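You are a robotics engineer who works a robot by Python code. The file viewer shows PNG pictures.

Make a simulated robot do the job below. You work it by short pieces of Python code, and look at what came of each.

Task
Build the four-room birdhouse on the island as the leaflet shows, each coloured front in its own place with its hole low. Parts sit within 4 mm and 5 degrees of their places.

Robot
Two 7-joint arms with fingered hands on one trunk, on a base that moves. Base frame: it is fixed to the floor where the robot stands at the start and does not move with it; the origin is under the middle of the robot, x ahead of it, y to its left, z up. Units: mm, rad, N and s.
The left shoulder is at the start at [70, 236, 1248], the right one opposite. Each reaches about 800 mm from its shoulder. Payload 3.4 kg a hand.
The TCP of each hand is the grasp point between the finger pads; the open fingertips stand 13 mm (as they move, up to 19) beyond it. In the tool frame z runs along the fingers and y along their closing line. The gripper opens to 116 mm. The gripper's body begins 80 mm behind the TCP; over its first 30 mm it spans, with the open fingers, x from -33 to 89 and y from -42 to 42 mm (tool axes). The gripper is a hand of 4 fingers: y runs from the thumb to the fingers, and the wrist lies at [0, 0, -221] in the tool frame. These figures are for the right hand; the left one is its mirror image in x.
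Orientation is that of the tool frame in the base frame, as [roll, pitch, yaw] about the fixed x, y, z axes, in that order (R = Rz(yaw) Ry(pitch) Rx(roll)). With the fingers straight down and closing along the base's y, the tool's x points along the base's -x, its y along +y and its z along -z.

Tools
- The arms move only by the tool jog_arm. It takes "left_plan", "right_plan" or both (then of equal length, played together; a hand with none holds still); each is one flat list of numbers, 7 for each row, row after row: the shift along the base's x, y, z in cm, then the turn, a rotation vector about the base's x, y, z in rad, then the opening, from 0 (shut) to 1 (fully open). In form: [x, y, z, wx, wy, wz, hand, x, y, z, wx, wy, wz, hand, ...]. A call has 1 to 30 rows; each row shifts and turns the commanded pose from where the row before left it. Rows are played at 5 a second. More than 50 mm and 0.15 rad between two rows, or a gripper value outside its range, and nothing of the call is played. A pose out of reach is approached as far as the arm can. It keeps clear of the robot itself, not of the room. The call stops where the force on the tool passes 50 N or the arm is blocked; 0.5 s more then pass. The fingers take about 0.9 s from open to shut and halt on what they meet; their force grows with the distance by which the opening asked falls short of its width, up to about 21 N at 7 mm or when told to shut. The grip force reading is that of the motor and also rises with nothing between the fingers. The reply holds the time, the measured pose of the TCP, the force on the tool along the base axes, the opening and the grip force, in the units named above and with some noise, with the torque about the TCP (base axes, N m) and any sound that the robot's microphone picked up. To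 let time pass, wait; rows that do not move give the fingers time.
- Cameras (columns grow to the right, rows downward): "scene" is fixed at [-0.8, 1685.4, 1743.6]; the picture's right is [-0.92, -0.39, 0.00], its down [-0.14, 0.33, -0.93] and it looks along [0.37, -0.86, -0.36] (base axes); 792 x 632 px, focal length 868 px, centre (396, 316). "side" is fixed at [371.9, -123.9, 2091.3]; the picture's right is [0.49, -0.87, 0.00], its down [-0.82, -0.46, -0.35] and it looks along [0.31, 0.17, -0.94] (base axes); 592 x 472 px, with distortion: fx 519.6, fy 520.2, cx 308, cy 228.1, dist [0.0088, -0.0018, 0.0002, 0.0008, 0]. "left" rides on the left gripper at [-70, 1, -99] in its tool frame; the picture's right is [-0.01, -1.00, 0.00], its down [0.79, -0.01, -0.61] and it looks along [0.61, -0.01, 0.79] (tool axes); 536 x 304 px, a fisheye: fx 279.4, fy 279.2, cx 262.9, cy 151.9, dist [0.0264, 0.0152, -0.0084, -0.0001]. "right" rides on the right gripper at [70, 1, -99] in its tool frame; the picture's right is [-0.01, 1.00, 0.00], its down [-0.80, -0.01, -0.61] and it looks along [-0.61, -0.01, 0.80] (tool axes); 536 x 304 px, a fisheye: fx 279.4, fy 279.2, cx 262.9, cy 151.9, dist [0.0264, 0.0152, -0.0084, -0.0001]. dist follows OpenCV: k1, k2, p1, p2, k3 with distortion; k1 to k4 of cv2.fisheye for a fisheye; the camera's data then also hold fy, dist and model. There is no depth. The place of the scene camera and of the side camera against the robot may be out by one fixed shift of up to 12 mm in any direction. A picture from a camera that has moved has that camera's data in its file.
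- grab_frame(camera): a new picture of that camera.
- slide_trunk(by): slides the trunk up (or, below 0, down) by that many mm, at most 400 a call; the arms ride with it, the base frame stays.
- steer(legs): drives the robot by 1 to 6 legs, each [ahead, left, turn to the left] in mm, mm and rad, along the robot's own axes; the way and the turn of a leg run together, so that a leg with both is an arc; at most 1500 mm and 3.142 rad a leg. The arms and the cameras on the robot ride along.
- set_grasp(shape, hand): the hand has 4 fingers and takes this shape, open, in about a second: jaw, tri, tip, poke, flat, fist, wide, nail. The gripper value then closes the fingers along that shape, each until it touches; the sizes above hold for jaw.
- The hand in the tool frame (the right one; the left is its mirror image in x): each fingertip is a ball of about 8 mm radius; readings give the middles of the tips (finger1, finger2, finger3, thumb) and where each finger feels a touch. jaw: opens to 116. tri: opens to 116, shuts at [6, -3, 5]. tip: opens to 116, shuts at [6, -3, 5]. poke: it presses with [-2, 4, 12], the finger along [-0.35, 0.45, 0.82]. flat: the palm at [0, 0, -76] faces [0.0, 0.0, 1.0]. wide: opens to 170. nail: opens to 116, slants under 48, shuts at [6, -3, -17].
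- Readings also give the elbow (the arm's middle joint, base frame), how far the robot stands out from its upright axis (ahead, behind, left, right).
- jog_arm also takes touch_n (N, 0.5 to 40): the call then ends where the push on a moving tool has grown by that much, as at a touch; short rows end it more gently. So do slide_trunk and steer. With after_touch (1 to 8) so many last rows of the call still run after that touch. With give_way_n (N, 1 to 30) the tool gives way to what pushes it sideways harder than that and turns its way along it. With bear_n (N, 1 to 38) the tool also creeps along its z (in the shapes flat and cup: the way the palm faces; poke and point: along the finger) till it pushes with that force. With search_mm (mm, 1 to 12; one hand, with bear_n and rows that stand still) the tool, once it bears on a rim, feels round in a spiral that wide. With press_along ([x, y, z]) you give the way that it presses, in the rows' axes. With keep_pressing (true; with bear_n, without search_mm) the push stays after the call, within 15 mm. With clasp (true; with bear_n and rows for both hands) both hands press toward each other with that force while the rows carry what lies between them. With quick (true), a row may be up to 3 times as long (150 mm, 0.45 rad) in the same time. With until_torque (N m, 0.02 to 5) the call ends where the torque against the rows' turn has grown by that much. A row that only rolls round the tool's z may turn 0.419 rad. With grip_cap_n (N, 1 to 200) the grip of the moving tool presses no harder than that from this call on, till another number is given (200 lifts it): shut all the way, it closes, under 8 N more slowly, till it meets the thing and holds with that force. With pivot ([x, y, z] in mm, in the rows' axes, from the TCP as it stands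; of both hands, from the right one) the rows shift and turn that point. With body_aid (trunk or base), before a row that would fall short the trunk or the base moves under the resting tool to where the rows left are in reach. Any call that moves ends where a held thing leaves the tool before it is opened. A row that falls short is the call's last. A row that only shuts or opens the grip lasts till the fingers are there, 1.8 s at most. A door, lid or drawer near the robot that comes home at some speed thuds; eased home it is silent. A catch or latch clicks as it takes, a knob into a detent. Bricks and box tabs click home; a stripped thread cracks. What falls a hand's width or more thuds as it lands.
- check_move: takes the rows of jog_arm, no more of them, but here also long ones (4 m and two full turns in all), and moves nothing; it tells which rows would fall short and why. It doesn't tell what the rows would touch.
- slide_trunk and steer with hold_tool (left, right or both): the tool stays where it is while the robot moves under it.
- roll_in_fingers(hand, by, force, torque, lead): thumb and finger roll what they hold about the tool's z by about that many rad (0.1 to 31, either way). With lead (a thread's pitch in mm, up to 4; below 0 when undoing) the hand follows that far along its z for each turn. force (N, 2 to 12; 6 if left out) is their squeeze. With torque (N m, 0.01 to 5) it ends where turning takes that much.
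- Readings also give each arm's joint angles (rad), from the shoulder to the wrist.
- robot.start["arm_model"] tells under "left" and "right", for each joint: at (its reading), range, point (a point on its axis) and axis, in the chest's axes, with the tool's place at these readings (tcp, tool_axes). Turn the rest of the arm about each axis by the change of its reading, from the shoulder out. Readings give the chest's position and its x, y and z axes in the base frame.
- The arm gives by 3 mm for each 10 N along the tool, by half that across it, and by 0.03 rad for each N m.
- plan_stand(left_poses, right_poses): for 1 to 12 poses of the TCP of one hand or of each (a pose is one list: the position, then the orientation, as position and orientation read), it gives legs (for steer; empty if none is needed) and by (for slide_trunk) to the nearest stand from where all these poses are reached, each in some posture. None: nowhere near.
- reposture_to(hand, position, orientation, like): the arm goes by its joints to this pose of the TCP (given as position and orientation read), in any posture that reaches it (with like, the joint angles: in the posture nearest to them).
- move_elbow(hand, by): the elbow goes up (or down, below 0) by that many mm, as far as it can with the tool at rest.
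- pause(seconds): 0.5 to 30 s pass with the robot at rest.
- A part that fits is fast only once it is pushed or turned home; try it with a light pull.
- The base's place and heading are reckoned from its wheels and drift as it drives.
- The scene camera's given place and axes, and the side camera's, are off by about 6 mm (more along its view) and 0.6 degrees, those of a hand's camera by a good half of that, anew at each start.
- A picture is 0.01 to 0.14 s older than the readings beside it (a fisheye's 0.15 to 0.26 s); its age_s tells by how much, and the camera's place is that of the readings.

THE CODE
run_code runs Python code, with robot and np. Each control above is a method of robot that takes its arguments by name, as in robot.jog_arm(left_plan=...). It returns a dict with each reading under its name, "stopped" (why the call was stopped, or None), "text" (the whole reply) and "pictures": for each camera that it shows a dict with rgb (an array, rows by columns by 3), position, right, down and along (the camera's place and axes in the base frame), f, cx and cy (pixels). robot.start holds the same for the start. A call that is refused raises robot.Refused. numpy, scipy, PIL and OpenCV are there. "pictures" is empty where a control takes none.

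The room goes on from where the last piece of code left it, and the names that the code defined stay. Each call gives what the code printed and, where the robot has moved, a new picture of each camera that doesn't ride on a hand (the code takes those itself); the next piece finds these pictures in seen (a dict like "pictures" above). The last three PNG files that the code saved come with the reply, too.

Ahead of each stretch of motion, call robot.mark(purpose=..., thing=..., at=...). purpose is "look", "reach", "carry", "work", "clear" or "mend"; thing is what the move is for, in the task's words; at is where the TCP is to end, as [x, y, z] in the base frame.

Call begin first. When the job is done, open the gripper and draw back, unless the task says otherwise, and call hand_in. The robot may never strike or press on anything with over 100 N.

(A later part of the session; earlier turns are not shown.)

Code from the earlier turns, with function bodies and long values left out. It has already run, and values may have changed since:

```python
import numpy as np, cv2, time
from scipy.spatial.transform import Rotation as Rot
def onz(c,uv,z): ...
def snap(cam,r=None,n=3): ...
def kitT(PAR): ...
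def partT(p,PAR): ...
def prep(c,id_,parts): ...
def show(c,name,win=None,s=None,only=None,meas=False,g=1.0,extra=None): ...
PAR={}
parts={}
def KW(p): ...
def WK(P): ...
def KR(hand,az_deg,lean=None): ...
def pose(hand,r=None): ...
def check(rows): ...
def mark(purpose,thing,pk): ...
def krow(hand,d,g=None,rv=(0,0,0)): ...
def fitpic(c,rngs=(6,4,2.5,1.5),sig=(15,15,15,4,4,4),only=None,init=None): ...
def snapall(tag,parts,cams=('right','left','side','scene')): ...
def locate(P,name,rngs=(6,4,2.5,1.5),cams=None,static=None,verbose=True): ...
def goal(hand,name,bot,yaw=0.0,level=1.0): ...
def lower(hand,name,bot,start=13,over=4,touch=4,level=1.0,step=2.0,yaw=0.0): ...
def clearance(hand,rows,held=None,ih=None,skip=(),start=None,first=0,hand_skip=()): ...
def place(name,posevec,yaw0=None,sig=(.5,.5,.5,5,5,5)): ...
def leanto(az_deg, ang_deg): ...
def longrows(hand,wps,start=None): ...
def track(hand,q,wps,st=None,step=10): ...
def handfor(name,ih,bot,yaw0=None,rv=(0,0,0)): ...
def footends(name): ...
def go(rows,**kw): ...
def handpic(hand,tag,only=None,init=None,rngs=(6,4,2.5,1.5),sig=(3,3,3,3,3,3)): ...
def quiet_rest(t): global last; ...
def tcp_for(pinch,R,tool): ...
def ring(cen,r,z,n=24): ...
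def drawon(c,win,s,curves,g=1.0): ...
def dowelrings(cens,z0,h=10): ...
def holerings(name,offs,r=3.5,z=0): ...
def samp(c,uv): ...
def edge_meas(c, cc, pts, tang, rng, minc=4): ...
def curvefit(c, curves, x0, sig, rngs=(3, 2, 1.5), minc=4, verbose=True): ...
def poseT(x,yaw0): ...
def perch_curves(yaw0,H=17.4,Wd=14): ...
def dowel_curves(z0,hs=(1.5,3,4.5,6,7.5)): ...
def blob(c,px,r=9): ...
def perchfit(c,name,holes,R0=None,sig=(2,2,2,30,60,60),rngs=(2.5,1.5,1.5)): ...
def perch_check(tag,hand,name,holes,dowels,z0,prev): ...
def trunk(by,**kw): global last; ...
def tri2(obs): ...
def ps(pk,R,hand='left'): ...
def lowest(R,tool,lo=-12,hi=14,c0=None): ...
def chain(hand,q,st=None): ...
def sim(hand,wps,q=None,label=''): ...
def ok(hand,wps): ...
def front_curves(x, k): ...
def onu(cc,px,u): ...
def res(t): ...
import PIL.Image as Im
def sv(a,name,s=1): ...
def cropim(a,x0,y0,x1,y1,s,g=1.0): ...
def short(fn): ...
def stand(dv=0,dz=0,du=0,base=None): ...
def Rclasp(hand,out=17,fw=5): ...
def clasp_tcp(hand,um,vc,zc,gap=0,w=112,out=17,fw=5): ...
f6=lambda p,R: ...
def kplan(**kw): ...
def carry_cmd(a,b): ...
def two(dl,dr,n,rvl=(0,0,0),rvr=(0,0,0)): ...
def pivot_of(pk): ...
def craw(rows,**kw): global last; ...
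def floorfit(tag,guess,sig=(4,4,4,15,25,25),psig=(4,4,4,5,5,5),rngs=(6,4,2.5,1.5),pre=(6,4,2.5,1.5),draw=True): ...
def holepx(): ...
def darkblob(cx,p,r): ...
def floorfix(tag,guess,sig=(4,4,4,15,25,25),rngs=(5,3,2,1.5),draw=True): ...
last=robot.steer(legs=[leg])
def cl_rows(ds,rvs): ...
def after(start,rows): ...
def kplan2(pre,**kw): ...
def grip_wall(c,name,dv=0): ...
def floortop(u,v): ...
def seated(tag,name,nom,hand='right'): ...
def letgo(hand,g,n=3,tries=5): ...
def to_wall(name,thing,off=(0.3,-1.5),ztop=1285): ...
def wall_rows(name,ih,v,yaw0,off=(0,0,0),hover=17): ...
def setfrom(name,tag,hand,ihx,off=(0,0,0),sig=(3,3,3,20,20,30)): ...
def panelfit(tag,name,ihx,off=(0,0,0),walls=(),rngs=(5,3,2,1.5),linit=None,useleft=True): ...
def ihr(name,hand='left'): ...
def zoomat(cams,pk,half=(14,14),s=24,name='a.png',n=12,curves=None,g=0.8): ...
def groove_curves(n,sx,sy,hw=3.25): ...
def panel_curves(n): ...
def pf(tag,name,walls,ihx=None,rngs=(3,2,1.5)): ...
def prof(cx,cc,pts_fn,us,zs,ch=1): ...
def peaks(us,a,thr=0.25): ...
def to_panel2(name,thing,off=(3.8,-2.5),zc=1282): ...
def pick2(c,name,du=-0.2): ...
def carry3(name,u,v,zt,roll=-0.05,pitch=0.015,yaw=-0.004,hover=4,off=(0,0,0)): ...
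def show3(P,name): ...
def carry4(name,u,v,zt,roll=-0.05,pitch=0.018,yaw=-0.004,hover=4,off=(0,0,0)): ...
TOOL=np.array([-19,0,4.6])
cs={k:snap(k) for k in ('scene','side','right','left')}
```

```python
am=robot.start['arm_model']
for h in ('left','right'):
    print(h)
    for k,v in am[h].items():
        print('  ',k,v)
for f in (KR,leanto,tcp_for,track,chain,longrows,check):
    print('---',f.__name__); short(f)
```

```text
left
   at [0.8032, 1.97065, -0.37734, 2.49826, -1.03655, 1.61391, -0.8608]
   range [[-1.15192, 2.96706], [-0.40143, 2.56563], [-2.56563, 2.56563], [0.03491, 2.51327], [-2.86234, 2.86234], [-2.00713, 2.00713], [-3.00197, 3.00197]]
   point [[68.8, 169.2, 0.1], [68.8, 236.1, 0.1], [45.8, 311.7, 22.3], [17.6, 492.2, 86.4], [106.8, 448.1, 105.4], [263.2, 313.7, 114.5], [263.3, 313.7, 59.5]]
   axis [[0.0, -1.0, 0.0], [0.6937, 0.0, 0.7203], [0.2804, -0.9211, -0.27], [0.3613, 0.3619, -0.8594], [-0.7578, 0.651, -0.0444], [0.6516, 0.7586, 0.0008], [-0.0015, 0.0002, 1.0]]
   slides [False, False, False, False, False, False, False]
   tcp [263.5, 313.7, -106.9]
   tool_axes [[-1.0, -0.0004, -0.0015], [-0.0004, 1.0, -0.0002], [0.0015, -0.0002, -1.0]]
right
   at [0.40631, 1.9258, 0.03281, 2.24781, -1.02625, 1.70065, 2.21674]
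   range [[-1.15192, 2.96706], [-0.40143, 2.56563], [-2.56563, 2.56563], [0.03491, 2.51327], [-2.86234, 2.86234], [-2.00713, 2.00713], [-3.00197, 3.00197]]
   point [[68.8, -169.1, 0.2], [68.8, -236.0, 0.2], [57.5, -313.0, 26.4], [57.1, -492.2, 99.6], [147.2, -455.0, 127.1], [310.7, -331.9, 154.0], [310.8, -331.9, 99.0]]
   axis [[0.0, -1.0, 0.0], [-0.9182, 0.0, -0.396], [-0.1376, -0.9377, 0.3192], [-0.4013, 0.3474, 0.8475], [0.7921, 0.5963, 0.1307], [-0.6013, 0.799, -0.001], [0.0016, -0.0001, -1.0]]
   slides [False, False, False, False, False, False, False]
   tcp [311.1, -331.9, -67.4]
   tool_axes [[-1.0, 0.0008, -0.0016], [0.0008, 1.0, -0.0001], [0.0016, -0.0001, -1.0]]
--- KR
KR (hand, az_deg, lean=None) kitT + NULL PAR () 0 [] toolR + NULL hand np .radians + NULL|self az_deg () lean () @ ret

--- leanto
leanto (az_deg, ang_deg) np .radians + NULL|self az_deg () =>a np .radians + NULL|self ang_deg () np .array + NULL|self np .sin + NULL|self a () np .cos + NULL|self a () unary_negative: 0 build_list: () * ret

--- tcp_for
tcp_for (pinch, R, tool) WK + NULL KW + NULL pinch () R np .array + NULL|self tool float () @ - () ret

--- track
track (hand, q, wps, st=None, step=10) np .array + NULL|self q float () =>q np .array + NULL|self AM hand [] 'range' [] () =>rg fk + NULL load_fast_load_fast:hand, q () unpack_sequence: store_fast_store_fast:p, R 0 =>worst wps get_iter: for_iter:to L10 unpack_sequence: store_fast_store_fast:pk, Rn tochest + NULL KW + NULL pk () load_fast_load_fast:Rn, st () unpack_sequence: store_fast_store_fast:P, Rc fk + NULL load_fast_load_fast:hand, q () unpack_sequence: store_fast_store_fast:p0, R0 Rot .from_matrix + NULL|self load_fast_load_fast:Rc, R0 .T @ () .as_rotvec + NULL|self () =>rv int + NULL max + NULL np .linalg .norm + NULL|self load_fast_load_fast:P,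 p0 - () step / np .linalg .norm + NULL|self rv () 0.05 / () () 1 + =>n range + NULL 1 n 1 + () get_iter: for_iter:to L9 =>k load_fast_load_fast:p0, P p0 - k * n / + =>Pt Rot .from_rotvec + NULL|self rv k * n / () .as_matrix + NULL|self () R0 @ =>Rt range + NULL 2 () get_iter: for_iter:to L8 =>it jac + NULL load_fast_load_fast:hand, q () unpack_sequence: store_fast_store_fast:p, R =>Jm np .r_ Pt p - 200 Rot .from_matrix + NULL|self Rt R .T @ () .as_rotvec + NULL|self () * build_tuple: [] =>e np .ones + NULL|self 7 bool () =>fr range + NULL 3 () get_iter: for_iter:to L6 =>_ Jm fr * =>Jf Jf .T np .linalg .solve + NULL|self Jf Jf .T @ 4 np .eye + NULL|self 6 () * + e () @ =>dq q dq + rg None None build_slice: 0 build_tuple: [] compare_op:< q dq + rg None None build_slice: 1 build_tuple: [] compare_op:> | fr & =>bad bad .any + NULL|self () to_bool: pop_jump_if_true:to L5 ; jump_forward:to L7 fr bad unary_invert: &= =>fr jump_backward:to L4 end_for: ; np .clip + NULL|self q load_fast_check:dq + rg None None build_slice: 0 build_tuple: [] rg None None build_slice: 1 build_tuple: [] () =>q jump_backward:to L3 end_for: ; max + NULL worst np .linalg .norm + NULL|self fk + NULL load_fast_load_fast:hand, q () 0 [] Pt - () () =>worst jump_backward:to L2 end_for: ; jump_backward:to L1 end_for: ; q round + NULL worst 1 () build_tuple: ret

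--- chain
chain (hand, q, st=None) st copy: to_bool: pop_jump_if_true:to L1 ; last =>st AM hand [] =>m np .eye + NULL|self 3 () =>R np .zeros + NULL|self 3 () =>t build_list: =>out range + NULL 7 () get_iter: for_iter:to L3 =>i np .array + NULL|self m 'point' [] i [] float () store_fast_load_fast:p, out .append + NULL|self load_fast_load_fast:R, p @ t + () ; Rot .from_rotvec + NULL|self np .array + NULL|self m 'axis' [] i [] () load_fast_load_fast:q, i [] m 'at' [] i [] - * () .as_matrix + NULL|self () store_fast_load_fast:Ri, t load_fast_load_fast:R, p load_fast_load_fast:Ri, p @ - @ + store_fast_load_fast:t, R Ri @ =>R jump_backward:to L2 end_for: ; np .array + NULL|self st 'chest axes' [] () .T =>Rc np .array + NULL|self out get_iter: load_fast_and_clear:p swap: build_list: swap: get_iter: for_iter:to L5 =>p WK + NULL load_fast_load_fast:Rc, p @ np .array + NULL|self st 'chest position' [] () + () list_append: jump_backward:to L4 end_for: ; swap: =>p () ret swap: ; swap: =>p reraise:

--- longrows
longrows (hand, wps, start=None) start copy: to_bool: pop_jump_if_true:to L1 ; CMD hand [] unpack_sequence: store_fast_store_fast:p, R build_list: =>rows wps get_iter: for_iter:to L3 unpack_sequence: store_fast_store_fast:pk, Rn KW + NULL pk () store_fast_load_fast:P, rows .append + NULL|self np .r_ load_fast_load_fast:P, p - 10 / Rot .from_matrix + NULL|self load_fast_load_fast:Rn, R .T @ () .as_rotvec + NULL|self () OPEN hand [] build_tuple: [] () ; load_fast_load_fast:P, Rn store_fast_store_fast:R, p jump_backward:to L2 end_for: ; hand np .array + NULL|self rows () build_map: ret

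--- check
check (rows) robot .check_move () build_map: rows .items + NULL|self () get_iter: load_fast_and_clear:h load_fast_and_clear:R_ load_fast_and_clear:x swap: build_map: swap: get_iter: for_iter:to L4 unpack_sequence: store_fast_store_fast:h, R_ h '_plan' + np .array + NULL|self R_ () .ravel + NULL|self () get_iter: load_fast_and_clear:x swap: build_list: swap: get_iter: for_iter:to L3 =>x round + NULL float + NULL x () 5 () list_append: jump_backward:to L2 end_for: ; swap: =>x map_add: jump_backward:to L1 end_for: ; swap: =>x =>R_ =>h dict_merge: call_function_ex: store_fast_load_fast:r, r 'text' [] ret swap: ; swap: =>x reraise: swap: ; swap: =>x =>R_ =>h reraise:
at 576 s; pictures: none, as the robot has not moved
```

```python
print(robot.start['text'][-700:])
c=cs['side']
cropim(c['rgb'],130,310,400,472,5).save('a.png')
cropim(cs['scene']['rgb'],400,480,792,632,3).save('b.png')
for n in ('vbar','vstem','vhold','chim','roofb','roofc','c3','c4','floor','w0','w1','w2','p7'):
    R,t=partT(parts[n],PAR); print(n,WK(t).round(1),np.round(PAR[parts[n]['dim']],1),{k:v for k,v in parts[n].items() if k not in('dim',)})
short(cropim)
```

```text
1.614, -0.86]
left_elbow: [17.8, 493.0, 1334.3]
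right_position: [312.8, -332.2, 1180.1]
right_orientation: [-3.141, 0.001, -3.141]
right_force: [-0.3, 0.6, 0.2]
right_wrist_torque: [0.0, 0.0, -0.03]
right_gripper_width: 115.8
right_grip_force: 0.1
right_shape: jaw
right_fingertips: [[19.0, 66.4, 4.4], [-18.8, 65.7, 5.3], [-18.7, -66.3, 5.8], [19.3, -65.9, 5.0]]
right_joint angles: [0.407, 1.925, 0.033, 2.248, -1.026, 1.7, 2.217]
right_elbow: [56.5, -489.1, 1349.8]
trunk travel left (down, up): [-755.0, 185.0]
robot x, y, heading: [-0.3, 2.4, 0.001]
stands out: [363.0, 263.0, 568.0, 568.0]
chest position: [1.0, 0.9, 1246.9]
chest axes: [[1.0, 0.0, -0.001], [0.0, 1.0, 0.0], [0.001, 0.0, 1.0]]
vbar [ 225.5  -12.6 1033. ] [100.   8.   8.] {'pose': 'vbar', 'nofit': True, 'edges': []}
vstem [ 225.   -12.7 1038. ] [  8.   8. 110.] {'pose': 'vstem', 'nofit': True, 'edges': []}
vhold [225. -13. 965.] [24. 24. 38.] {'pose': 'vhold', 'nofit': True, 'edges': []}
chim [ 230.2  211.1 1021.6] [39.7 40.2 30. ] {'pose': 'chim', 'edges': range(0, 8)}
roofb [230. 210. 943.] [190. 370.  12.] {'pose': 'roofb', 'nofit': True}
roofc [230. 210. 985.] [ 60. 370.  40.] {'pose': 'roofc', 'nofit': True}
c3 [  61.  -212.1  944.8] [100.   14.   17.4] {'pose': 'c3'}
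c4 [  63.  -233.8  944.8] [100.   14.   17.4] {'pose': 'c4'}
floor [  -1.1    0.  1099.5] [210.  350.   11.1] {'pose': 'floor_f356'}
w0 [  18.8 -162.7 1239.9] [160.   16.1 140. ] {'pose': 'w0_f541', 'yaw0': 3.141592653589793, 'kind': 'wall'}
w1 [  19.5    0.5 1239. ] [160.   16.1 140. ] {'pose': 'w1_f581', 'yaw0': 0.0, 'kind': 'wall'}
w2 [  19.6  163.6 1238.7] [160.   16.1 140. ] {'pose': 'w2_f580', 'yaw0': 0.0, 'kind': 'wall'}
p7 [ -48.7   81.6 1236.2] [155.   6. 137.] {'pose': 'p7_f579', 'yaw0': 1.5707963267948966, 'edges': range(0, 12)}
cropim (a, x0, y0, x1, y1, s, g=1.0) np .clip + NULL|self load_fast_load_fast:a, y0 y1 build_slice: load_fast_load_fast:x0, x1 build_slice: build_tuple: [] .astype + NULL|self float () 255 / 0 1 () g ** 255 * =>b Im .fromarray + NULL|self b .astype + NULL|self np .uint8 () () .resize + NULL|self int + NULL load_fast_load_fast:x1, x0 - s * () int + NULL load_fast_load_fast:y1, y0 - s * () build_tuple: Im .BICUBIC () ret
at 576 s; pictures: a.png, b.png
```

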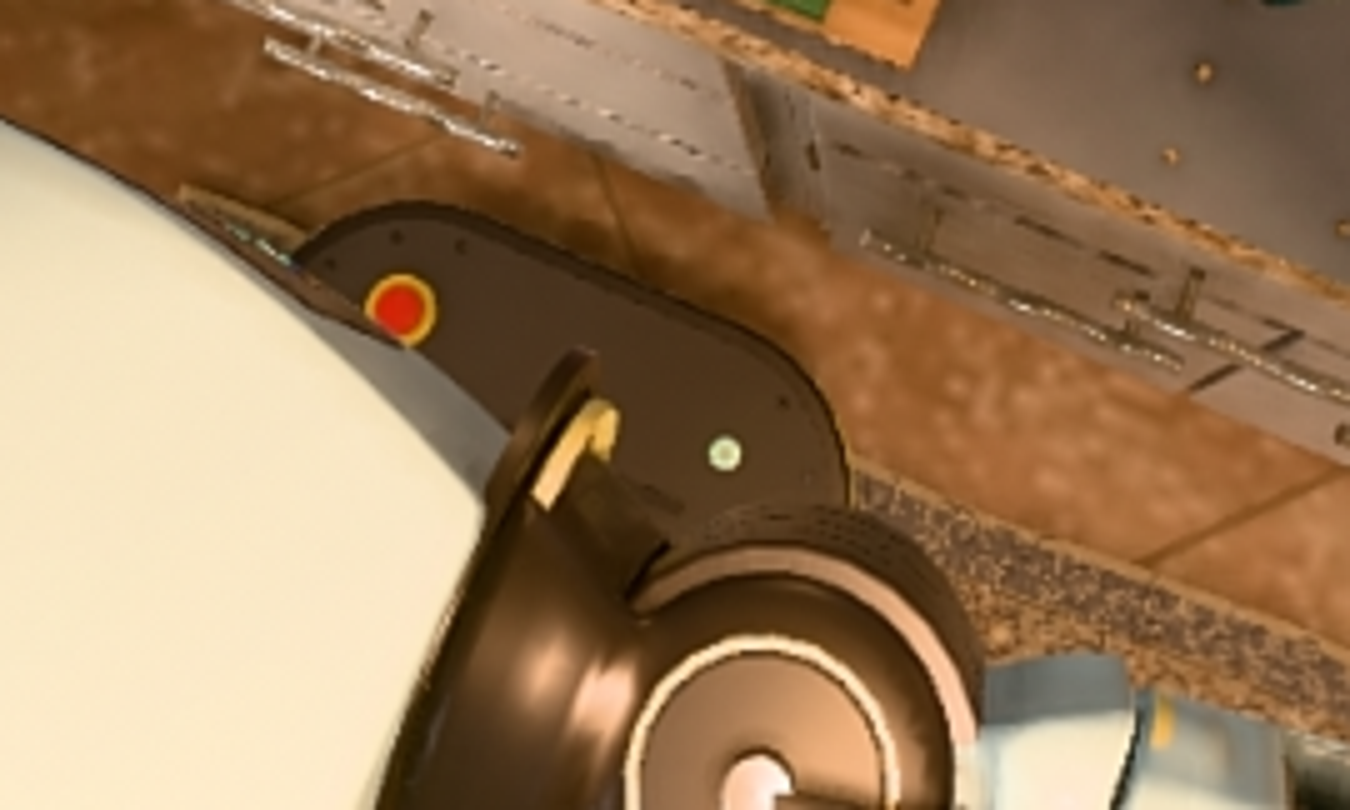

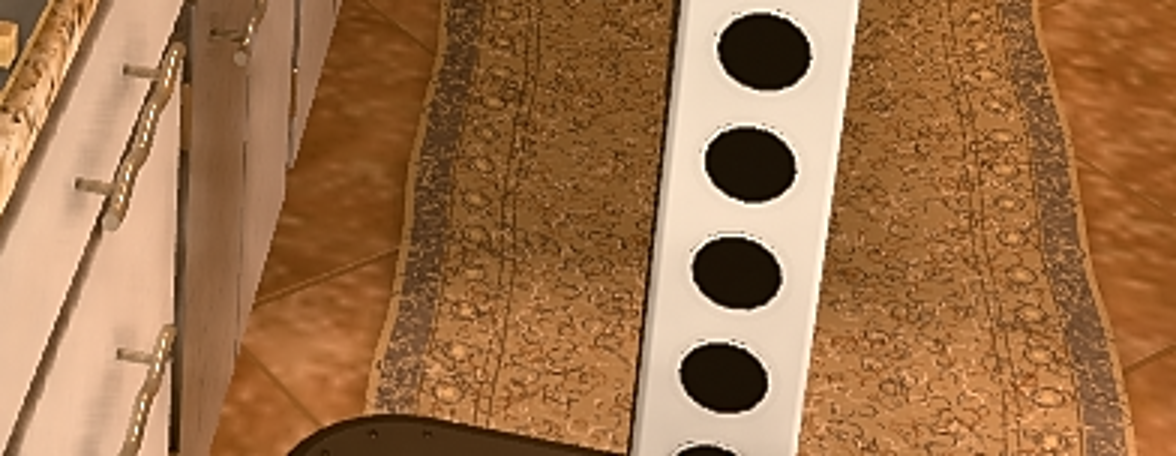

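```python
c=cs['side']
def sp(x,y): return (130+x/5-0.5+0.0,310+y/5-0.5)
pts=[(295,262),(340,220),(410,200),(480,212),(600,270),(750,335),(810,378),(845,440),(848,505)]
for z in (200,250,300,350):
    print(z,[tuple(WK(onz(c,sp(*p),z))[:2].round(0)) for p in pts])
# triangulate the two screws at the front right corner
sc=cs['scene']
def cp(x,y): return (400+x/3-0.5,480+y/3-0.5)
print(tri2([(c,sp(783,402)),(sc,cp(373,434))]), tri2([(c,sp(808,478)),(sc,cp(428,434))]))
print('cabinet foot', [WK(onz(c,sp(*p),z)).round(0) for p in ((600,150),(760,215),(1200,392)) for z in (100,)])
```

```text
200 [(array([-275.,  240.,  200.]),), (array([-236.,  224.,  200.]),), (array([-205.,  184.,  200.]),), (array([-193.,  134.,  200.]),), (array([-197.,   38.,  200.]),), (array([-197.,  -78.,  200.]),), (array([-207., -128.,  200.]),), (array([-236., -167.,  200.]),), (array([-274., -185.,  200.]),)]
250 [(array([-275.,  228.,  250.]),), (array([-238.,  212.,  250.]),), (array([-207.,  173.,  250.]),), (array([-196.,  124.,  250.]),), (array([-200.,   31.,  250.]),), (array([-200.,  -82.,  250.]),), (array([-210., -131.,  250.]),), (array([-238., -168.,  250.]),), (array([-275., -186.,  250.]),)]
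300 [(array([-276.,  215.,  300.]),), (array([-240.,  200.,  300.]),), (array([-210.,  162.,  300.]),), (array([-199.,  115.,  300.]),), (array([-202.,   24.,  300.]),), (array([-202.,  -86.,  300.]),), (array([-212., -133.,  300.]),), (array([-239., -170.,  300.]),), (array([-275., -187.,  300.]),)]
350 [(array([-277.,  203.,  350.]),), (array([-241.,  188.,  350.]),), (array([-212.,  151.,  350.]),), (array([-202.,  105.,  350.]),), (array([-205.,   17.,  350.]),), (array([-205.,  -90.,  350.]),), (array([-215., -136.,  350.]),), (array([-241., -171.,  350.]),), (array([-276., -188.,  350.]),)]
(array([-250.609, -144.297,  270.989]), [array([-1.9,  5.8]), array([-7.8, -1.4])]) (array([-290.048, -178.127,  253.294]), [array([-2.1,  6.4]), array([-8.6, -1.4])])
cabinet foot [array([[-112.,   89.,  100.]]), array([[-109.,  -42.,  100.]]), array([[-102., -391.,  100.]])]
at 576 s; pictures: none, as the robot has not moved
```

```python
def axis0():
    x,y,h=last['robot x, y, heading']; return np.array([x,y,0.])
def stand2(du=0,dv=0,dz=0,dth=0):
    Rz=Rot.from_euler('z',np.radians(dth)).as_matrix(); c0=axis0(); d=kitT(PAR)[0]@np.array([du,dv,dz])
    return {'chest axes':(Rz@np.array(last['chest axes']).T).T.tolist(),'chest position':list(c0+d+Rz@(np.array(last['chest position'])-c0))}
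def inv_wps(wps,du=0,dv=0,dz=0,dth=0):
    Rz=Rot.from_euler('z',np.radians(dth)).as_matrix(); c0=axis0(); d=kitT(PAR)[0]@np.array([du,dv,dz])
    return [(WK(c0+Rz.T@(KW(p)-c0-d)),Rz.T@R) for p,R in wps]
def okat(hand,wps,**s):
    t=check(longrows(hand,inv_wps(wps,**s)))
    return t[:260].replace('\n',' | ')
TOOL=[-19,0,4.6]
def perchwps(name,vb):
    t=WK(partT(parts[name],PAR)[1]); Ra=KR('right',-90); Rm=KR('right',-135); Rb=KR('right',-180)
    a=tcp_for([t[0],t[1],t[2]-5],Ra,TOOL); b=tcp_for([-95.6,vb,1111.7],Rb,TOOL)
    return [(a+[0,-15,120],Ra),(a,Ra),(a+[0,-10,60],Ra),([-60,-265,1110],Rm),([-125,-190,1150],Rb),(b+[0,0,30],Rb),(b,Rb)]
for dth,dz in ((-15,0),(-20,0),(-20,-60),(-25,0),(-25,-60),(-30,-60)):
    print('dth',dth,'dz',dz)
    for name,vb in (('c4',81.5),('c3',-81.5)):
        print('  ',name,vb,okat('right',perchwps(name,vb),dth=dth,dz=dz))
```

```text
dth -15 dz 0
   c4 81.5 right hand would fall short: row 6, 7 (row 6: the arm would meet the other arm; short by 101.0 mm and 0.0 rad; another posture of the arm reaches the last pose; with body_aid the robot looks for a place from which the rows are in reach) | right fingertips at the
   c3 -81.5 every row is in reach | right fingertips at the last pose, as now bent (base frame): [[499.0, 174.0, 1110.0], [534.0, 189.0, 1110.0], [581.0, 74.0, 1112.0], [545.0, 59.0, 1112.0]]
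dth -20 dz 0
   c4 81.5 right hand would fall short: row 6, 7 (row 6: the arm would meet the other arm; short by 152.0 mm and 0.0 rad; another posture of the arm reaches the last pose; with body_aid the robot looks for a place from which the rows are in reach) | right fingertips at the
   c3 -81.5 right hand would fall short: row 6, 7 (row 6: the arm would meet the other arm; short by 3.0 mm and 0.0 rad; the last pose is in reach with the trunk moved by -50.0 mm; with body_aid the robot looks for a place from which the rows are in reach) | right fingertip
dth -20 dz -60
   c4 81.5 right hand would fall short: row 6, 7 (row 6: the arm would meet the robot's body; short by 12.0 mm and 0.0 rad; another posture of the arm reaches the last pose; with body_aid the robot looks for a place from which the rows are in reach) | right fingertips at t
   c3 -81.5 every row is in reach | right fingertips at the last pose, as now bent (base frame): [[491.0, 197.0, 1170.0], [525.0, 214.0, 1170.0], [581.0, 104.0, 1172.0], [547.0, 87.0, 1172.0]]
dth -25 dz 0
   c4 81.5 right hand would fall short: row 6, 7 (row 6: the arm would meet the other arm; short by 191.0 mm and 0.0 rad; no clear posture reaches the last pose from here; it does with the base 0.0 mm ahead and 100.0 to the left; it does with the tool turned by [0.227, 0
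   c3 -81.5 right hand would fall short: row 6, 7 (row 6: the arm would meet the other arm; short by 35.0 mm and 0.0 rad; the last pose is in reach with the trunk moved by -300.0 mm; with body_aid the robot looks for a place from which the rows are in reach) | right fingert
dth -25 dz -60
   c4 81.5 right hand would fall short: row 6, 7 (row 6: the arm would meet the robot's body; short by 14.0 mm and 0.0 rad; no clear posture reaches the last pose from here; it does with the base 0.0 mm ahead and 100.0 to the left; it does with the tool turned by [0.227,
   c3 -81.5 right hand would fall short: row 6, 7 (row 6: the arm would meet the other arm; short by 25.0 mm and 0.0 rad; the last pose is in reach with the trunk moved by -200.0 mm; with body_aid the robot looks for a place from which the rows are in reach) | right fingert
dth -30 dz -60
   c4 81.5 right hand would fall short: row 6, 7 (row 6: the arm would meet the other arm; short by 225.0 mm and 0.0 rad; no clear posture reaches the last pose from here; it does with the base 0.0 mm ahead and 100.0 to the left; it does with the tool turned by [0.209, 0
   c3 -81.5 right hand would fall short: row 6, 7 (row 6: the arm would meet the other arm; short by 67.0 mm and 0.0 rad; the last pose is in reach with the trunk moved by -250.0 mm; with body_aid the robot looks for a place from which the rows are in reach) | right fingert
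at 576 s; pictures: scene, side
```

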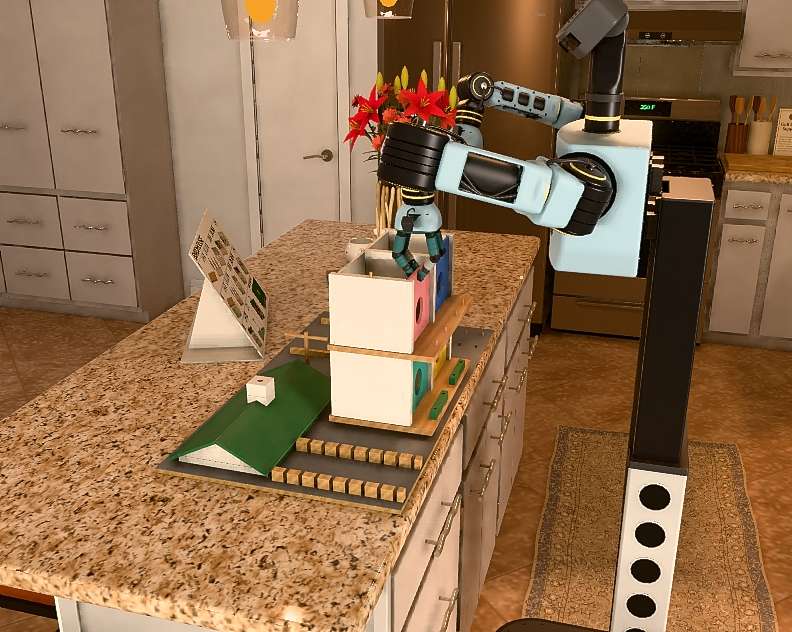

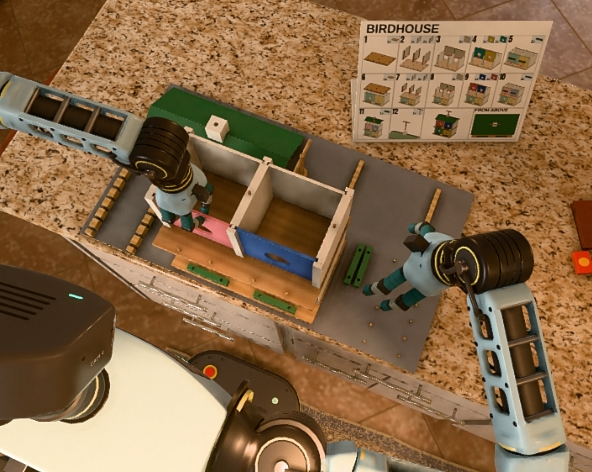

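```python
def okat2(wl,wr,n=230,**s):
    L=longrows('left',inv_wps(wl,**s))['left']; Rr=longrows('right',inv_wps(wr,**s))['right']
    m=max(len(L),len(Rr))
    pad=lambda A: np.vstack([A]+[np.r_[np.zeros(6),A[-1,6]]]*(m-len(A)))
    t=check({'left':pad(L),'right':pad(Rr)})
    t=t.split('fingertips at')[0]
    return t[:n].replace('\n',' | ')
park=[([-30,230,1300],KR('left',90)),([60,330,1200],KR('left',90))]
for s in (dict(dth=-10),dict(dth=-15),dict(dth=-20),dict(dth=-15,dz=-60),dict(dth=-15,dv=50),dict(dth=-15,dv=100),dict(dth=-20,dv=100),dict(dth=-25,dv=100),dict(dth=-20,dv=100,dz=-60),dict(du=-80,dz=-60),dict(dv=100),dict(dv=160)):
    print(s)
    for name,vb in (('c4',81.5),('c3',-81.5)):
        print('  ',name,vb,okat2(park,perchwps(name,vb),n=130,**s))
```

```text
{'dth': -10}
   c4 81.5 right hand would fall short: row 6 (row 6: joint 6, 7 at its end (1 is at the shoulder); short by 92.0 mm and 0.0 rad; another pos
   c3 -81.5 every row is in reach | left 
{'dth': -15}
   c4 81.5 every row is in reach | left 
   c3 -81.5 every row is in reach | left 
{'dth': -20}
   c4 81.5 every row is in reach | left 
   c3 -81.5 every row is in reach | left 
{'dth': -15, 'dz': -60}
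   c4 81.5 right hand would fall short: row 6, 7 (row 6: the arm would meet the robot's body; short by 7.0 mm and 0.0 rad; another posture of
   c3 -81.5 every row is in reach | left 
{'dth': -15, 'dv': 50}
   c4 81.5 every row is in reach | left 
   c3 -81.5 every row is in reach | left 
{'dth': -15, 'dv': 100}
   c4 81.5 every row is in reach | left 
   c3 -81.5 every row is in reach | left 
{'dth': -20, 'dv': 100}
   c4 81.5 every row is in reach | left 
   c3 -81.5 every row is in reach | left 
{'dth': -25, 'dv': 100}
   c4 81.5 every row is in reach | left 
   c3 -81.5 every row is in reach | left 
{'dth': -20, 'dv': 100, 'dz': -60}
   c4 81.5 every row is in reach | left 
   c3 -81.5 every row is in reach | left 
{'du': -80, 'dz': -60}
   c4 81.5 every row is in reach | left 
   c3 -81.5 every row is in reach | left 
{'dv': 100}
   c4 81.5 right hand would fall short: row 5, 6, 7 (row 5: joint 4 at its end (1 is at the shoulder); short by 7.0 mm and 0.052 rad; another
   c3 -81.5 right hand would fall short: row 5, 6 (row 5: joint 4 at its end (1 is at the shoulder); short by 7.0 mm and 0.052 rad; another po
{'dv': 160}
   c4 81.5 right hand would fall short: row 6 (row 6: joint 4 at its end (1 is at the shoulder); short by 214.0 mm and 0.0 rad; another postu
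   c3 -81.5 every row is in reach | left
at 576 s; pictures: scene, side
```

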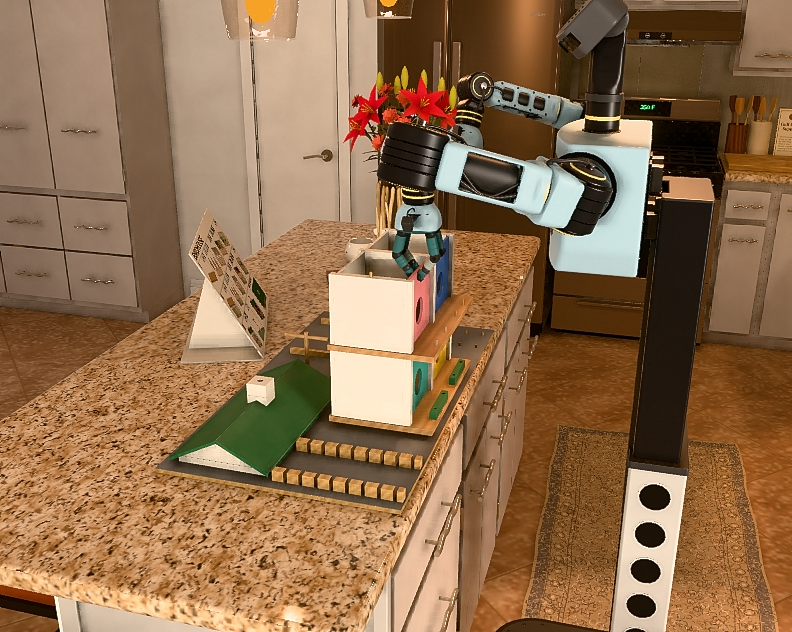

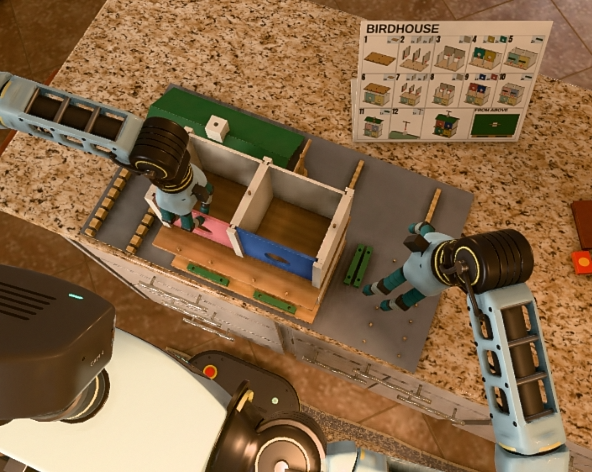

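```python
def segbox(a,b,lo,hi,n=30):
    P=np.array(a)+np.linspace(0,1,n)[:,None]*(np.array(b)-np.array(a))
    d=np.maximum(np.maximum(np.array(lo)-P,P-np.array(hi)),0); return np.linalg.norm(d,axis=1).min()
HOUSE=[([-61,-171,927],[100,171,1251]),([-106,-175,927],[104,175,1112])]
def sim2(hand,wps,st,q=None,boxes=None):
    q=np.array(last[hand+'_joint angles']) if q is None else q
    for w in wps:
        q,e=track(hand,q,[w],st); ch=chain(hand,q,st)
        cl=min(min(segbox(ch[3],ch[5],*b),segbox(ch[1],ch[3],*b)) for b in (boxes or HOUSE))
        print('  ',np.round(w[0]).tolist(),'q',q.round(2).tolist(),'err',e,'el',ch[3].round(0).tolist(),'wr',ch[5].round(0).tolist(),'d',round(np.linalg.norm(ch[5]-ch[1])),'clr',round(cl))
    return q
for s in (dict(dth=-20,dv=0),dict(dth=-20,dv=40),dict(dth=-24,dv=40)):
    print(s); st=stand2(**s)
    q=sim2('right',[perchwps('c4',81.5)[i] for i in (0,1,3,4,6)],st)
    q=sim2('right',[perchwps('c3',-81.5)[i] for i in (4,3,0,1,3,4,6)],st,q)
```

```text
{'dth': -20, 'dv': 0}
   [63.0, -268.0, 1064.0] q [1.37, 0.34, -1.73, 1.2, -1.67, 1.3, 0.54] err 0.0 el [-202.0, -393.0, 1371.0] wr [63.0, -268.0, 1286.0] d 510 clr 103
   [63.0, -253.0, 944.0] q [1.15, 0.12, -1.78, 0.79, -1.71, 1.1, 0.41] err 0.0 el [-194.0, -333.0, 1308.0] wr [63.0, -253.0, 1166.0] d 555 clr 82
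   [-60, -265, 1110] q [1.44, 0.74, -1.72, 1.92, -1.75, 1.38, 1.64] err 0.0 el [-275.0, -472.0, 1394.0] wr [-60.0, -265.0, 1331.0] d 379 clr 124
   [-125, -190, 1150] q [1.45, 0.68, -1.65, 2.21, -1.74, 1.5, 2.77] err 0.0 el [-261.0, -462.0, 1396.0] wr [-125.0, -190.0, 1371.0] d 311 clr 138
   [-115.0, 82.0, 1116.0] q [1.04, -0.31, -1.53, 1.52, -2.09, 1.74, 3.0] err 0.0 el [-183.0, -214.0, 1302.0] wr [-115.0, 81.0, 1338.0] d 459 clr 102
   [-125, -190, 1150] q [1.08, 0.65, -1.3, 2.21, -1.91, 1.76, 2.7] err 0.0 el [-277.0, -450.0, 1323.0] wr [-125.0, -190.0, 1371.0] d 311 clr 138
   [-60, -265, 1110] q [1.13, 0.73, -1.38, 1.92, -1.91, 1.58, 1.59] err 0.0 el [-290.0, -466.0, 1338.0] wr [-60.0, -265.0, 1331.0] d 379 clr 124
   [61.0, -246.0, 1064.0] q [1.21, 0.31, -1.47, 1.21, -1.89, 1.44, 0.56] err 0.0 el [-207.0, -383.0, 1334.0] wr [61.0, -246.0, 1286.0] d 507 clr 83
   [61.0, -231.0, 944.0] q [1.03, 0.1, -1.54, 0.81, -1.96, 1.19, 0.43] err 0.0 el [-203.0, -323.0, 1288.0] wr [61.0, -231.0, 1166.0] d 553 clr 60
   [-60, -265, 1110] q [1.13, 0.73, -1.37, 1.92, -1.91, 1.58, 1.59] err 0.0 el [-290.0, -465.0, 1337.0] wr [-60.0, -265.0, 1331.0] d 379 clr 124
   [-125, -190, 1150] q [1.07, 0.65, -1.3, 2.21, -1.92, 1.77, 2.7] err 0.0 el [-277.0, -450.0, 1322.0] wr [-125.0, -190.0, 1371.0] d 311 clr 138
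   [-115.0, -82.0, 1116.0] q [1.04, 0.26, -1.44, 1.99, -2.05, 1.76, 2.88] err 0.0 el [-218.0, -365.0, 1294.0] wr [-115.0, -82.0, 1338.0] d 362 clr 102
{'dth': -20, 'dv': 40}
   [63.0, -268.0, 1064.0] q [1.37, 0.4, -1.72, 1.17, -1.65, 1.29, 0.45] err 0.0 el [-212.0, -368.0, 1372.0] wr [63.0, -268.0, 1286.0] d 513 clr 103
   [63.0, -253.0, 944.0] q [1.15, 0.18, -1.76, 0.77, -1.69, 1.09, 0.31] err 0.0 el [-200.0, -308.0, 1309.0] wr [63.0, -253.0, 1166.0] d 557 clr 82
   [-60, -265, 1110] q [1.44, 0.83, -1.72, 1.9, -1.74, 1.37, 1.53] err 0.0 el [-297.0, -445.0, 1397.0] wr [-60.0, -265.0, 1331.0] d 383 clr 124
   [-125, -190, 1150] q [1.46, 0.82, -1.66, 2.23, -1.74, 1.49, 2.65] err 0.0 el [-292.0, -443.0, 1402.0] wr [-125.0, -190.0, 1371.0] d 306 clr 138
   [-115.0, 82.0, 1116.0] q [1.07, -0.17, -1.52, 1.66, -2.06, 1.74, 3.0] err 0.0 el [-182.0, -214.0, 1300.0] wr [-115.0, 81.0, 1338.0] d 432 clr 102
   [-125, -190, 1150] q [1.1, 0.79, -1.3, 2.23, -1.87, 1.71, 2.6] err 0.0 el [-305.0, -434.0, 1338.0] wr [-125.0, -190.0, 1371.0] d 306 clr 138
   [-60, -265, 1110] q [1.14, 0.83, -1.37, 1.9, -1.88, 1.55, 1.49] err 0.0 el [-309.0, -440.0, 1347.0] wr [-60.0, -265.0, 1331.0] d 383 clr 124
   [61.0, -246.0, 1064.0] q [1.21, 0.38, -1.46, 1.2, -1.87, 1.43, 0.48] err 0.0 el [-217.0, -359.0, 1338.0] wr [61.0, -246.0, 1286.0] d 509 clr 83
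   [61.0, -231.0, 944.0] q [1.04, 0.17, -1.53, 0.81, -1.93, 1.18, 0.35] err 0.0 el [-209.0, -301.0, 1290.0] wr [61.0, -231.0, 1166.0] d 553 clr 60
   [-60, -265, 1110] q [1.14, 0.83, -1.37, 1.9, -1.88, 1.55, 1.49] err 0.0 el [-310.0, -440.0, 1346.0] wr [-60.0, -265.0, 1331.0] d 383 clr 124
   [-125, -190, 1150] q [1.1, 0.79, -1.3, 2.23, -1.88, 1.71, 2.6] err 0.0 el [-305.0, -434.0, 1337.0] wr [-125.0, -190.0, 1371.0] d 306 clr 138
   [-115.0, -82.0, 1116.0] q [1.06, 0.4, -1.43, 2.06, -2.02, 1.73, 2.82] err 0.0 el [-236.0, -359.0, 1303.0] wr [-115.0, -82.0, 1338.0] d 346 clr 102
{'dth': -24, 'dv': 40}
   [63.0, -268.0, 1064.0] q [1.37, 0.26, -1.72, 1.04, -1.64, 1.3, 0.38] err 0.0 el [-219.0, -350.0, 1369.0] wr [63.0, -268.0, 1286.0] d 530 clr 103
   [63.0, -253.0, 944.0] q [1.13, -0.01, -1.75, 0.53, -1.66, 1.1, 0.18] err 0.0 el [-207.0, -274.0, 1305.0] wr [63.0, -253.0, 1166.0] d 572 clr 82
   [-60, -265, 1110] q [1.45, 0.72, -1.73, 1.82, -1.72, 1.37, 1.5] err 0.1 el [-303.0, -437.0, 1396.0] wr [-60.0, -265.0, 1331.0] d 400 clr 124
   [-125, -190, 1150] q [1.48, 0.71, -1.67, 2.16, -1.72, 1.48, 2.61] err 0.0 el [-301.0, -437.0, 1403.0] wr [-125.0, -190.0, 1371.0] d 323 clr 138
   [-115.0, 82.0, 1116.0] q [1.22, -0.24, -1.63, 1.6, -1.91, 1.61, 3.0] err 0.0 el [-184.0, -215.0, 1336.0] wr [-115.0, 81.0, 1338.0] d 443 clr 102
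   [-125, -190, 1150] q [1.31, 0.71, -1.51, 2.16, -1.79, 1.59, 2.59] err 0.0 el [-307.0, -435.0, 1372.0] wr [-125.0, -190.0, 1371.0] d 323 clr 138
   [-60, -265, 1110] q [1.32, 0.72, -1.58, 1.82, -1.79, 1.46, 1.48] err 0.0 el [-309.0, -436.0, 1372.0] wr [-60.0, -265.0, 1331.0] d 400 clr 124
   [61.0, -246.0, 1064.0] q [1.31, 0.25, -1.61, 1.07, -1.75, 1.36, 0.43] err 0.0 el [-219.0, -345.0, 1355.0] wr [61.0, -246.0, 1286.0] d 525 clr 83
   [61.0, -231.0, 944.0] q [1.1, -0.01, -1.66, 0.59, -1.78, 1.13, 0.25] err 0.0 el [-210.0, -272.0, 1300.0] wr [61.0, -231.0, 1166.0] d 569 clr 60
   [-60, -265, 1110] q [1.33, 0.72, -1.58, 1.82, -1.79, 1.46, 1.48] err 0.0 el [-309.0, -436.0, 1373.0] wr [-60.0, -265.0, 1331.0] d 400 clr 124
   [-125, -190, 1150] q [1.32, 0.71, -1.51, 2.16, -1.79, 1.59, 2.59] err 0.0 el [-307.0, -435.0, 1372.0] wr [-125.0, -190.0, 1371.0] d 323 clr 138
   [-115.0, -82.0, 1116.0] q [1.25, 0.33, -1.59, 2.0, -1.9, 1.58, 2.82] err 0.0 el [-235.0, -361.0, 1343.0] wr [-115.0, -82.0, 1338.0] d 361 clr 102
at 576 s; pictures: none, as the robot has not moved
```

```python
mark('clear','pink front',[-30,110,1295])
letgo('left',16,n=2)
print(last['left_touch'] if 'left_touch' in last else None,last['left_gripper_width'],last['left_fingertips'])
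```

```text
released None 17.1 [[-19.0, 15.9, 5.4], [19.1, 16.0, 3.7], [19.8, -15.7, 4.1], [-18.2, -16.3, 4.3]]
None 17.1 [[-19.0, 15.9, 5.4], [19.1, 16.0, 3.7], [19.8, -15.7, 4.1], [-18.2, -16.3, 4.3]]
at 577 s; pictures: scene, side
```

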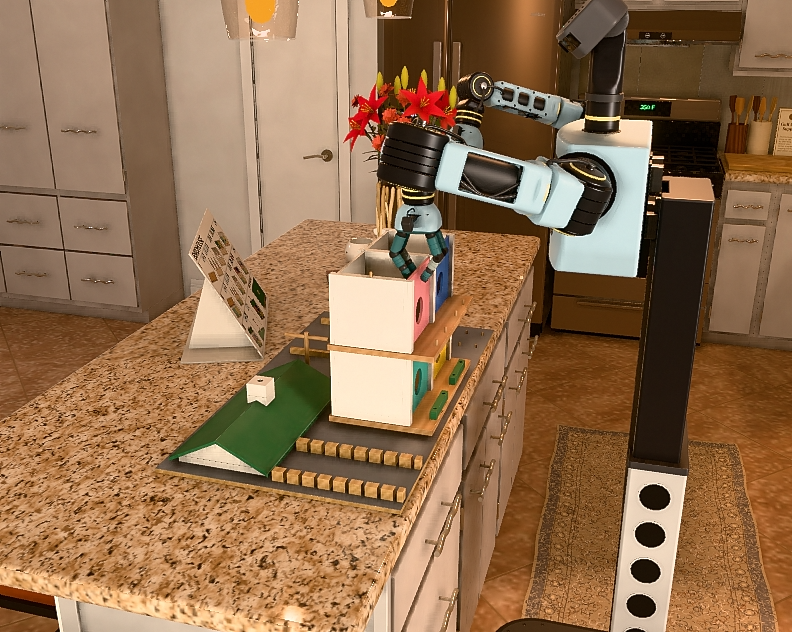

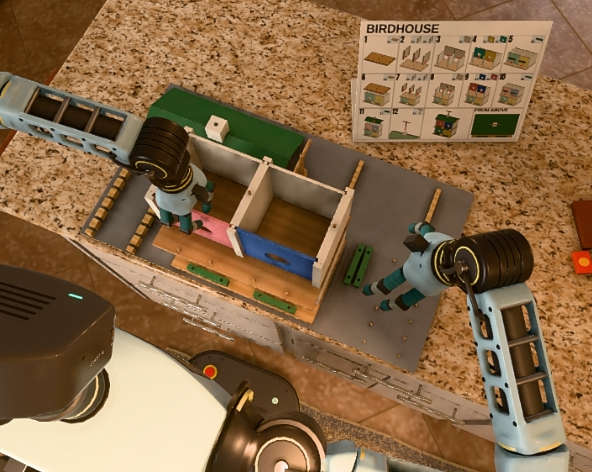

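```python
short(seated); short(snapall); short(locate); short(show); short(handpic); short(perchfit); short(perch_check)
```

```text
list_append: jump_backward:to L2 end_for: ; =>pics =>k pics 0 [] 'parts' [] name [] 'pose' [] =>pose_ pics get_iter: load_fast_and_clear:c load_fast_and_clear:k load_fast_and_clear:v swap: build_list: swap: get_iter: for_iter:to L8 store_fast_load_fast:c, c 'M' [] .items + NULL|self () get_iter: load_fast_and_clear:k load_fast_and_clear:v swap: build_map: swap: get_iter: for_iter:to L7 unpack_sequence: store_fast_store_fast:k, v load_fast_load_fast:k, name compare_op:bool(!=) pop_jump_if_true:to L6 jump_backward:to L5 load_fast_load_fast:k, v map_add: jump_backward:to L5 end_for: ; swap: =>v =>k list_append: jump_backward:to L4 end_for: ; =>keep =>k =>c =>v rngs get_iter: for_iter:to L20 =>rng zip + NULL load_fast_load_fast:pics, keep () get_iter: for_iter:to L14 unpack_sequence: store_fast_store_fast:c, kp c 'name' [] ('left', 'right') contains_op: pop_jump_if_false:to L11 rng jump_forward:to L12 max + NULL 1.5 min + NULL rng 2.5 () () =>rr measure + NULL c PAR load_fast_load_fast:rr, name build_list: ('only',) call_kw: =>M load_fast_load_fast:rng, rngs -1 [] compare_op:bool(==) pop_jump_if_true:to L13 jump_backward:to L10 M .update + NULL|self kp () ; jump_backward:to L10 end_for: ; rng 3 compare_op:> solve store_attr:plain pose_ build_set: load_fast_load_fast:rng, rngs -1 [] compare_op:bool(==) pop_jump_if_false:to L17 pics get_iter: load_fast_and_clear:c swap: build_set: swap: get_iter: for_iter:to L16 =>c 'pic_' c 'id' [] + set_add: jump_backward:to L15 end_for: ; swap: =>c jump_forward:to L18 set + NULL () | =>fr solve + NULL pics PAR PRI fr 4 verbose copy: to_bool: pop_jump_if_false:to L19 ; load_fast_load_fast:rng, rngs -1 [] compare_op:==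 ('free', 'it', 'verbose') call_kw: =>SD 0 solve store_attr:plain jump_backward:to L9 end_for: ; PAR pose_ [] =>a partT + NULL pics 0 [] 'parts' [] name [] PAR () unpack_sequence: =>R =>t_ PAR pics 0 [] 'parts' [] name [] 'dim' [] [] =>d verbose to_bool: pop_jump_if_false:to L23 print + NULL name a .round + NULL|self 2 () 'sd' load_fast_check:SD pose_ [] .round + NULL|self 2 () 'bottom centre' WK + NULL R 0 0 d 2 [] unary_negative: build_list: @ t_ + () .round + NULL|self 2 () pics get_iter: load_fast_and_clear:c swap: build_list: swap: get_iter: for_iter:to L22 store_fast_load_fast:c, c 'name' [] len + NULL c 'M' [] .get + NULL|self name 'w' build_list: build_map: () 'w' [] () build_tuple: list_append: jump_backward:to L21 end_for: ; swap: =>c () ; a ret swap: ; swap: =>k reraise: swap: ; swap: =>v =>k reraise: swap: ; swap: =>v =>k =>c reraise: swap: ; swap: =>c reraise: swap: ; swap: =>c reraise:

show (c, name, win=None, s=None, only=None, meas=False, g=1.0, extra=None) c 'flt' [] .shape None 2 binary_slice: unpack_sequence: store_fast_store_fast:Hh, Ww win copy: to_bool: pop_jump_if_true:to L1 ; 0 0 load_fast_load_fast:Ww, Hh build_tuple: store_fast_load_fast:win, s copy: to_bool: pop_jump_if_true:to L2 ; min + NULL 1450 win 2 [] win 0 [] - / 1200 win 3 [] win 1 [] - / () =>s meas to_bool: pop_jump_if_false:to L5 c 'M' [] to_bool: pop_jump_if_false:to L5 np .vstack + NULL|self c 'M' [] .values + NULL|self () get_iter: load_fast_and_clear:M swap: build_list: swap: get_iter: for_iter:to L4 store_fast_load_fast:M, M 'm' [] list_append: jump_backward:to L3 end_for: ; swap: =>M () jump_forward:to L6 None =>pts zoom + NULL c build_list: win list_extend: s list_append: name list_append: call_intrinsic_1:INTRINSIC_LIST_TO_TUPLE outline + NULL c PAR only () extra copy: to_bool: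 pop_jump_if_true:to L7 ; build_list: + load_fast_load_fast:pts, win 2 [] win 0 [] - 300 compare_op:bool(>) pop_jump_if_false:to L8 50 jump_forward:to L9 10 g ('lines', 'pts', 'grid', 'g') build_const_key_map: call_function_ex: ret swap: ; swap: =>M reraise:

handpic (hand, tag, only=None, init=None, rngs=(6, 4, 2.5, 1.5), sig=(3, 3, 3, 3, 3, 3)) snap + NULL hand () =>c prep + NULL load_fast_load_fast:c, hand None 2 binary_slice: tag + parts () ; fitpic + NULL load_fast_load_fast:c, rngs load_fast_load_fast:sig, only init ('rngs', 'sig', 'only', 'init') call_kw: ; truepose + NULL load_fast_load_fast:c, hand () unpack_sequence: store_fast_store_fast:p, R kitT + NULL PAR () 0 [] .T R @ store_fast_load_fast:Rl, Rl None None build_slice: 0 build_tuple: [] hand 'right' compare_op:bool(==) pop_jump_if_false:to L1 1 jump_forward:to L2 -1 * =>cam print + NULL 'true' WK + NULL p () .round + NULL|self 2 () 'az %.2f' np .degrees + NULL|self np .arctan2 + NULL|self cam 1 [] cam 0 [] () () % Rl None None build_slice: 2 build_tuple: [] .round + NULL|self 4 () 'offset' WK + NULL p () WK + NULL pose + NULL hand () 0 [] () - .round + NULL|self 2 () () ; c ret

perchfit (c, name, holes, R0=None, sig=(2, 2, 2, 30, 60, 60), rngs=(2.5, 1.5, 1.5)) parts name [] .get + NULL|self 'yaw0' () copy: to_bool: pop_jump_if_true:to L1 ; 0 =>y0 corr_cam + NULL c PAR () =>cc np .array + NULL|self holes get_iter: load_fast_and_clear:h swap: build_list: swap: get_iter: for_iter:to L3 =>h blob + NULL load_fast_load_fast:c, h () list_append: jump_backward:to L2 end_for: ; swap: =>h () =>hs c 'name' [] =>hand truepose + NULL load_fast_load_fast:c, hand () unpack_sequence: store_fast_store_fast:p, R R ih 0 [] @ store_fast_load_fast:Rw, R ih 1 [] @ p + =>tw Rot .from_matrix + NULL|self kitT + NULL PAR () 0 [] .T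 Rw @ Rot .from_euler + NULL|self 'z' y0 unary_negative: () .as_matrix + NULL|self () @ () .as_rotvec + NULL|self () 1000.0 * =>rv np .r_ WK + NULL tw () rv 2 [] rv 0 [] rv 1 [] build_tuple: [] =>x0 cc hs x0 y0 build_tuple: <code> make_function: set_function_attribute:closure =>res least_squares + NULL res x0 () .x =>x1 print + NULL 'holes' hs .round + NULL|self 1 () .tolist + NULL|self () 'start' x1 .round + NULL|self 1 () () ; curvefit + NULL c perch_curves + NULL y0 () load_fast_load_fast:x1, sig rngs () =>x name '_' + c 'id' [] + =>key setp + NULL key load_fast_load_fast:x, sig () ; dict + NULL parts name [] key ('pose',) call_kw: parts name []= parts name [] c 'parts' [] name []= partT + NULL parts name [] PAR () unpack_sequence: =>R_ =>t_ np .array + NULL|self (35, -35) get_iter: load_fast_and_clear:s swap: build_list: swap: get_iter: for_iter:to L5 =>s WK + NULL R_ s 0 -17.4 build_list: @ t_ + () list_append: jump_backward:to L4 end_for: ; swap: =>s () =>hb hb np .argsort + NULL|self hb None None build_slice: 1 build_tuple: [] unary_negative: () [] =>hb print + NULL 'holes below' hb .round + NULL|self 2 () .tolist + NULL|self () () ; inhand + NULL load_fast_load_fast:c, hand name () =>o print + NULL 'in hand' o 0 [] .round + NULL|self 3 () .tolist + NULL|self () o 1 [] .round + NULL|self 2 () () ; o hb build_tuple: ret swap: ; swap: =>h reraise: swap: ; swap: =>s reraise:

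perch_check (tag, hand, name, holes, dowels, z0, prev) snap + NULL hand () =>c prep + NULL c hand None 2 binary_slice: tag + parts () ; hush + NULL c name prev build_tuple: <code> make_function: set_function_attribute:closure ('res',) ('keep',) call_kw: ; perchfit + NULL c name holes () unpack_sequence: store_fast_store_fast:o, hb np .array + NULL|self dowels get_iter: load_fast_and_clear:d swap: build_list: swap: get_iter: for_iter:to L2 =>d curvefit + NULL c dowel_curves + NULL z0 (1, 2, 3, 4) ('hs',) call_kw: d (1.5, 1.5) (2.5, 1.5) 3 False ('rngs', 'minc', 'verbose') call_kw: list_append: jump_backward:to L1 end_for: ; swap: =>d () =>dw print + NULL 'dowels' dw .round + NULL|self 2 () .tolist + NULL|self () 'error' load_fast_load_fast:dw, hb None None build_slice: None 2 build_slice: build_tuple: [] - .round + NULL|self 2 () .tolist + NULL|self () 'height' hb None None build_slice: 2 build_tuple: [] z0 - .round + NULL|self 1 () () ; Image .fromarray + NULL|self drawon + NULL c (150, 110, 390, 200) 6 dowelrings + NULL load_fast_load_fast:dw, z0 12 () holerings + NULL name (35, 0) (-35, 0) build_list: () + holerings + NULL name (35, 0) (-35, 0) build_list: -17.4 ('z',) call_kw: + 0.7 () () .save + NULL|self 'a.png' () ; c load_fast_load_fast:hb, dw build_tuple: ret swap: ; swap: =>d reraise:
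at 577 s; pictures: none, as the robot has not moved
```

```python
quiet_rest(0.5)
c=snap('scene'); prep(c,'sc150',parts)
fitpic(c,rngs=(2.5,1.5),sig=(1,1,1,1,1,1),only=['w0','w1','w2','floor','base','w3','w4','w5'])
show(c,'a.png',(380,220,500,380),7,only=['p7','p5','w2','w1','floor'])
cr=handpic('right','150',only=['w0','w1','w2','floor','p5'],rngs=(3,2,1.5))
show(cr,'b.png',(280,120,390,250),9,only=['p7','p5','w2','w1','w0'])
```

```text
res [('sc150', 424, 0.33)]
sc150 [ 0.12 -0.11 -0.36 -0.15  0.22 -1.22] [0.44 0.49 0.63 0.81 0.74 0.69]
res [('ri150', 355, 0.17)]
ri150 [ 3.13  1.4   2.85  1.28  1.64 -0.19] [0.92 1.05 1.   0.38 0.32 0.24]
true [ -31.01 -289.82 1320.37] az -104.80 [ 0.105  0.359 -0.927] offset [-1.3   0.84  1.17]
at 577 s; pictures: scene, side, a.png, b.png
```

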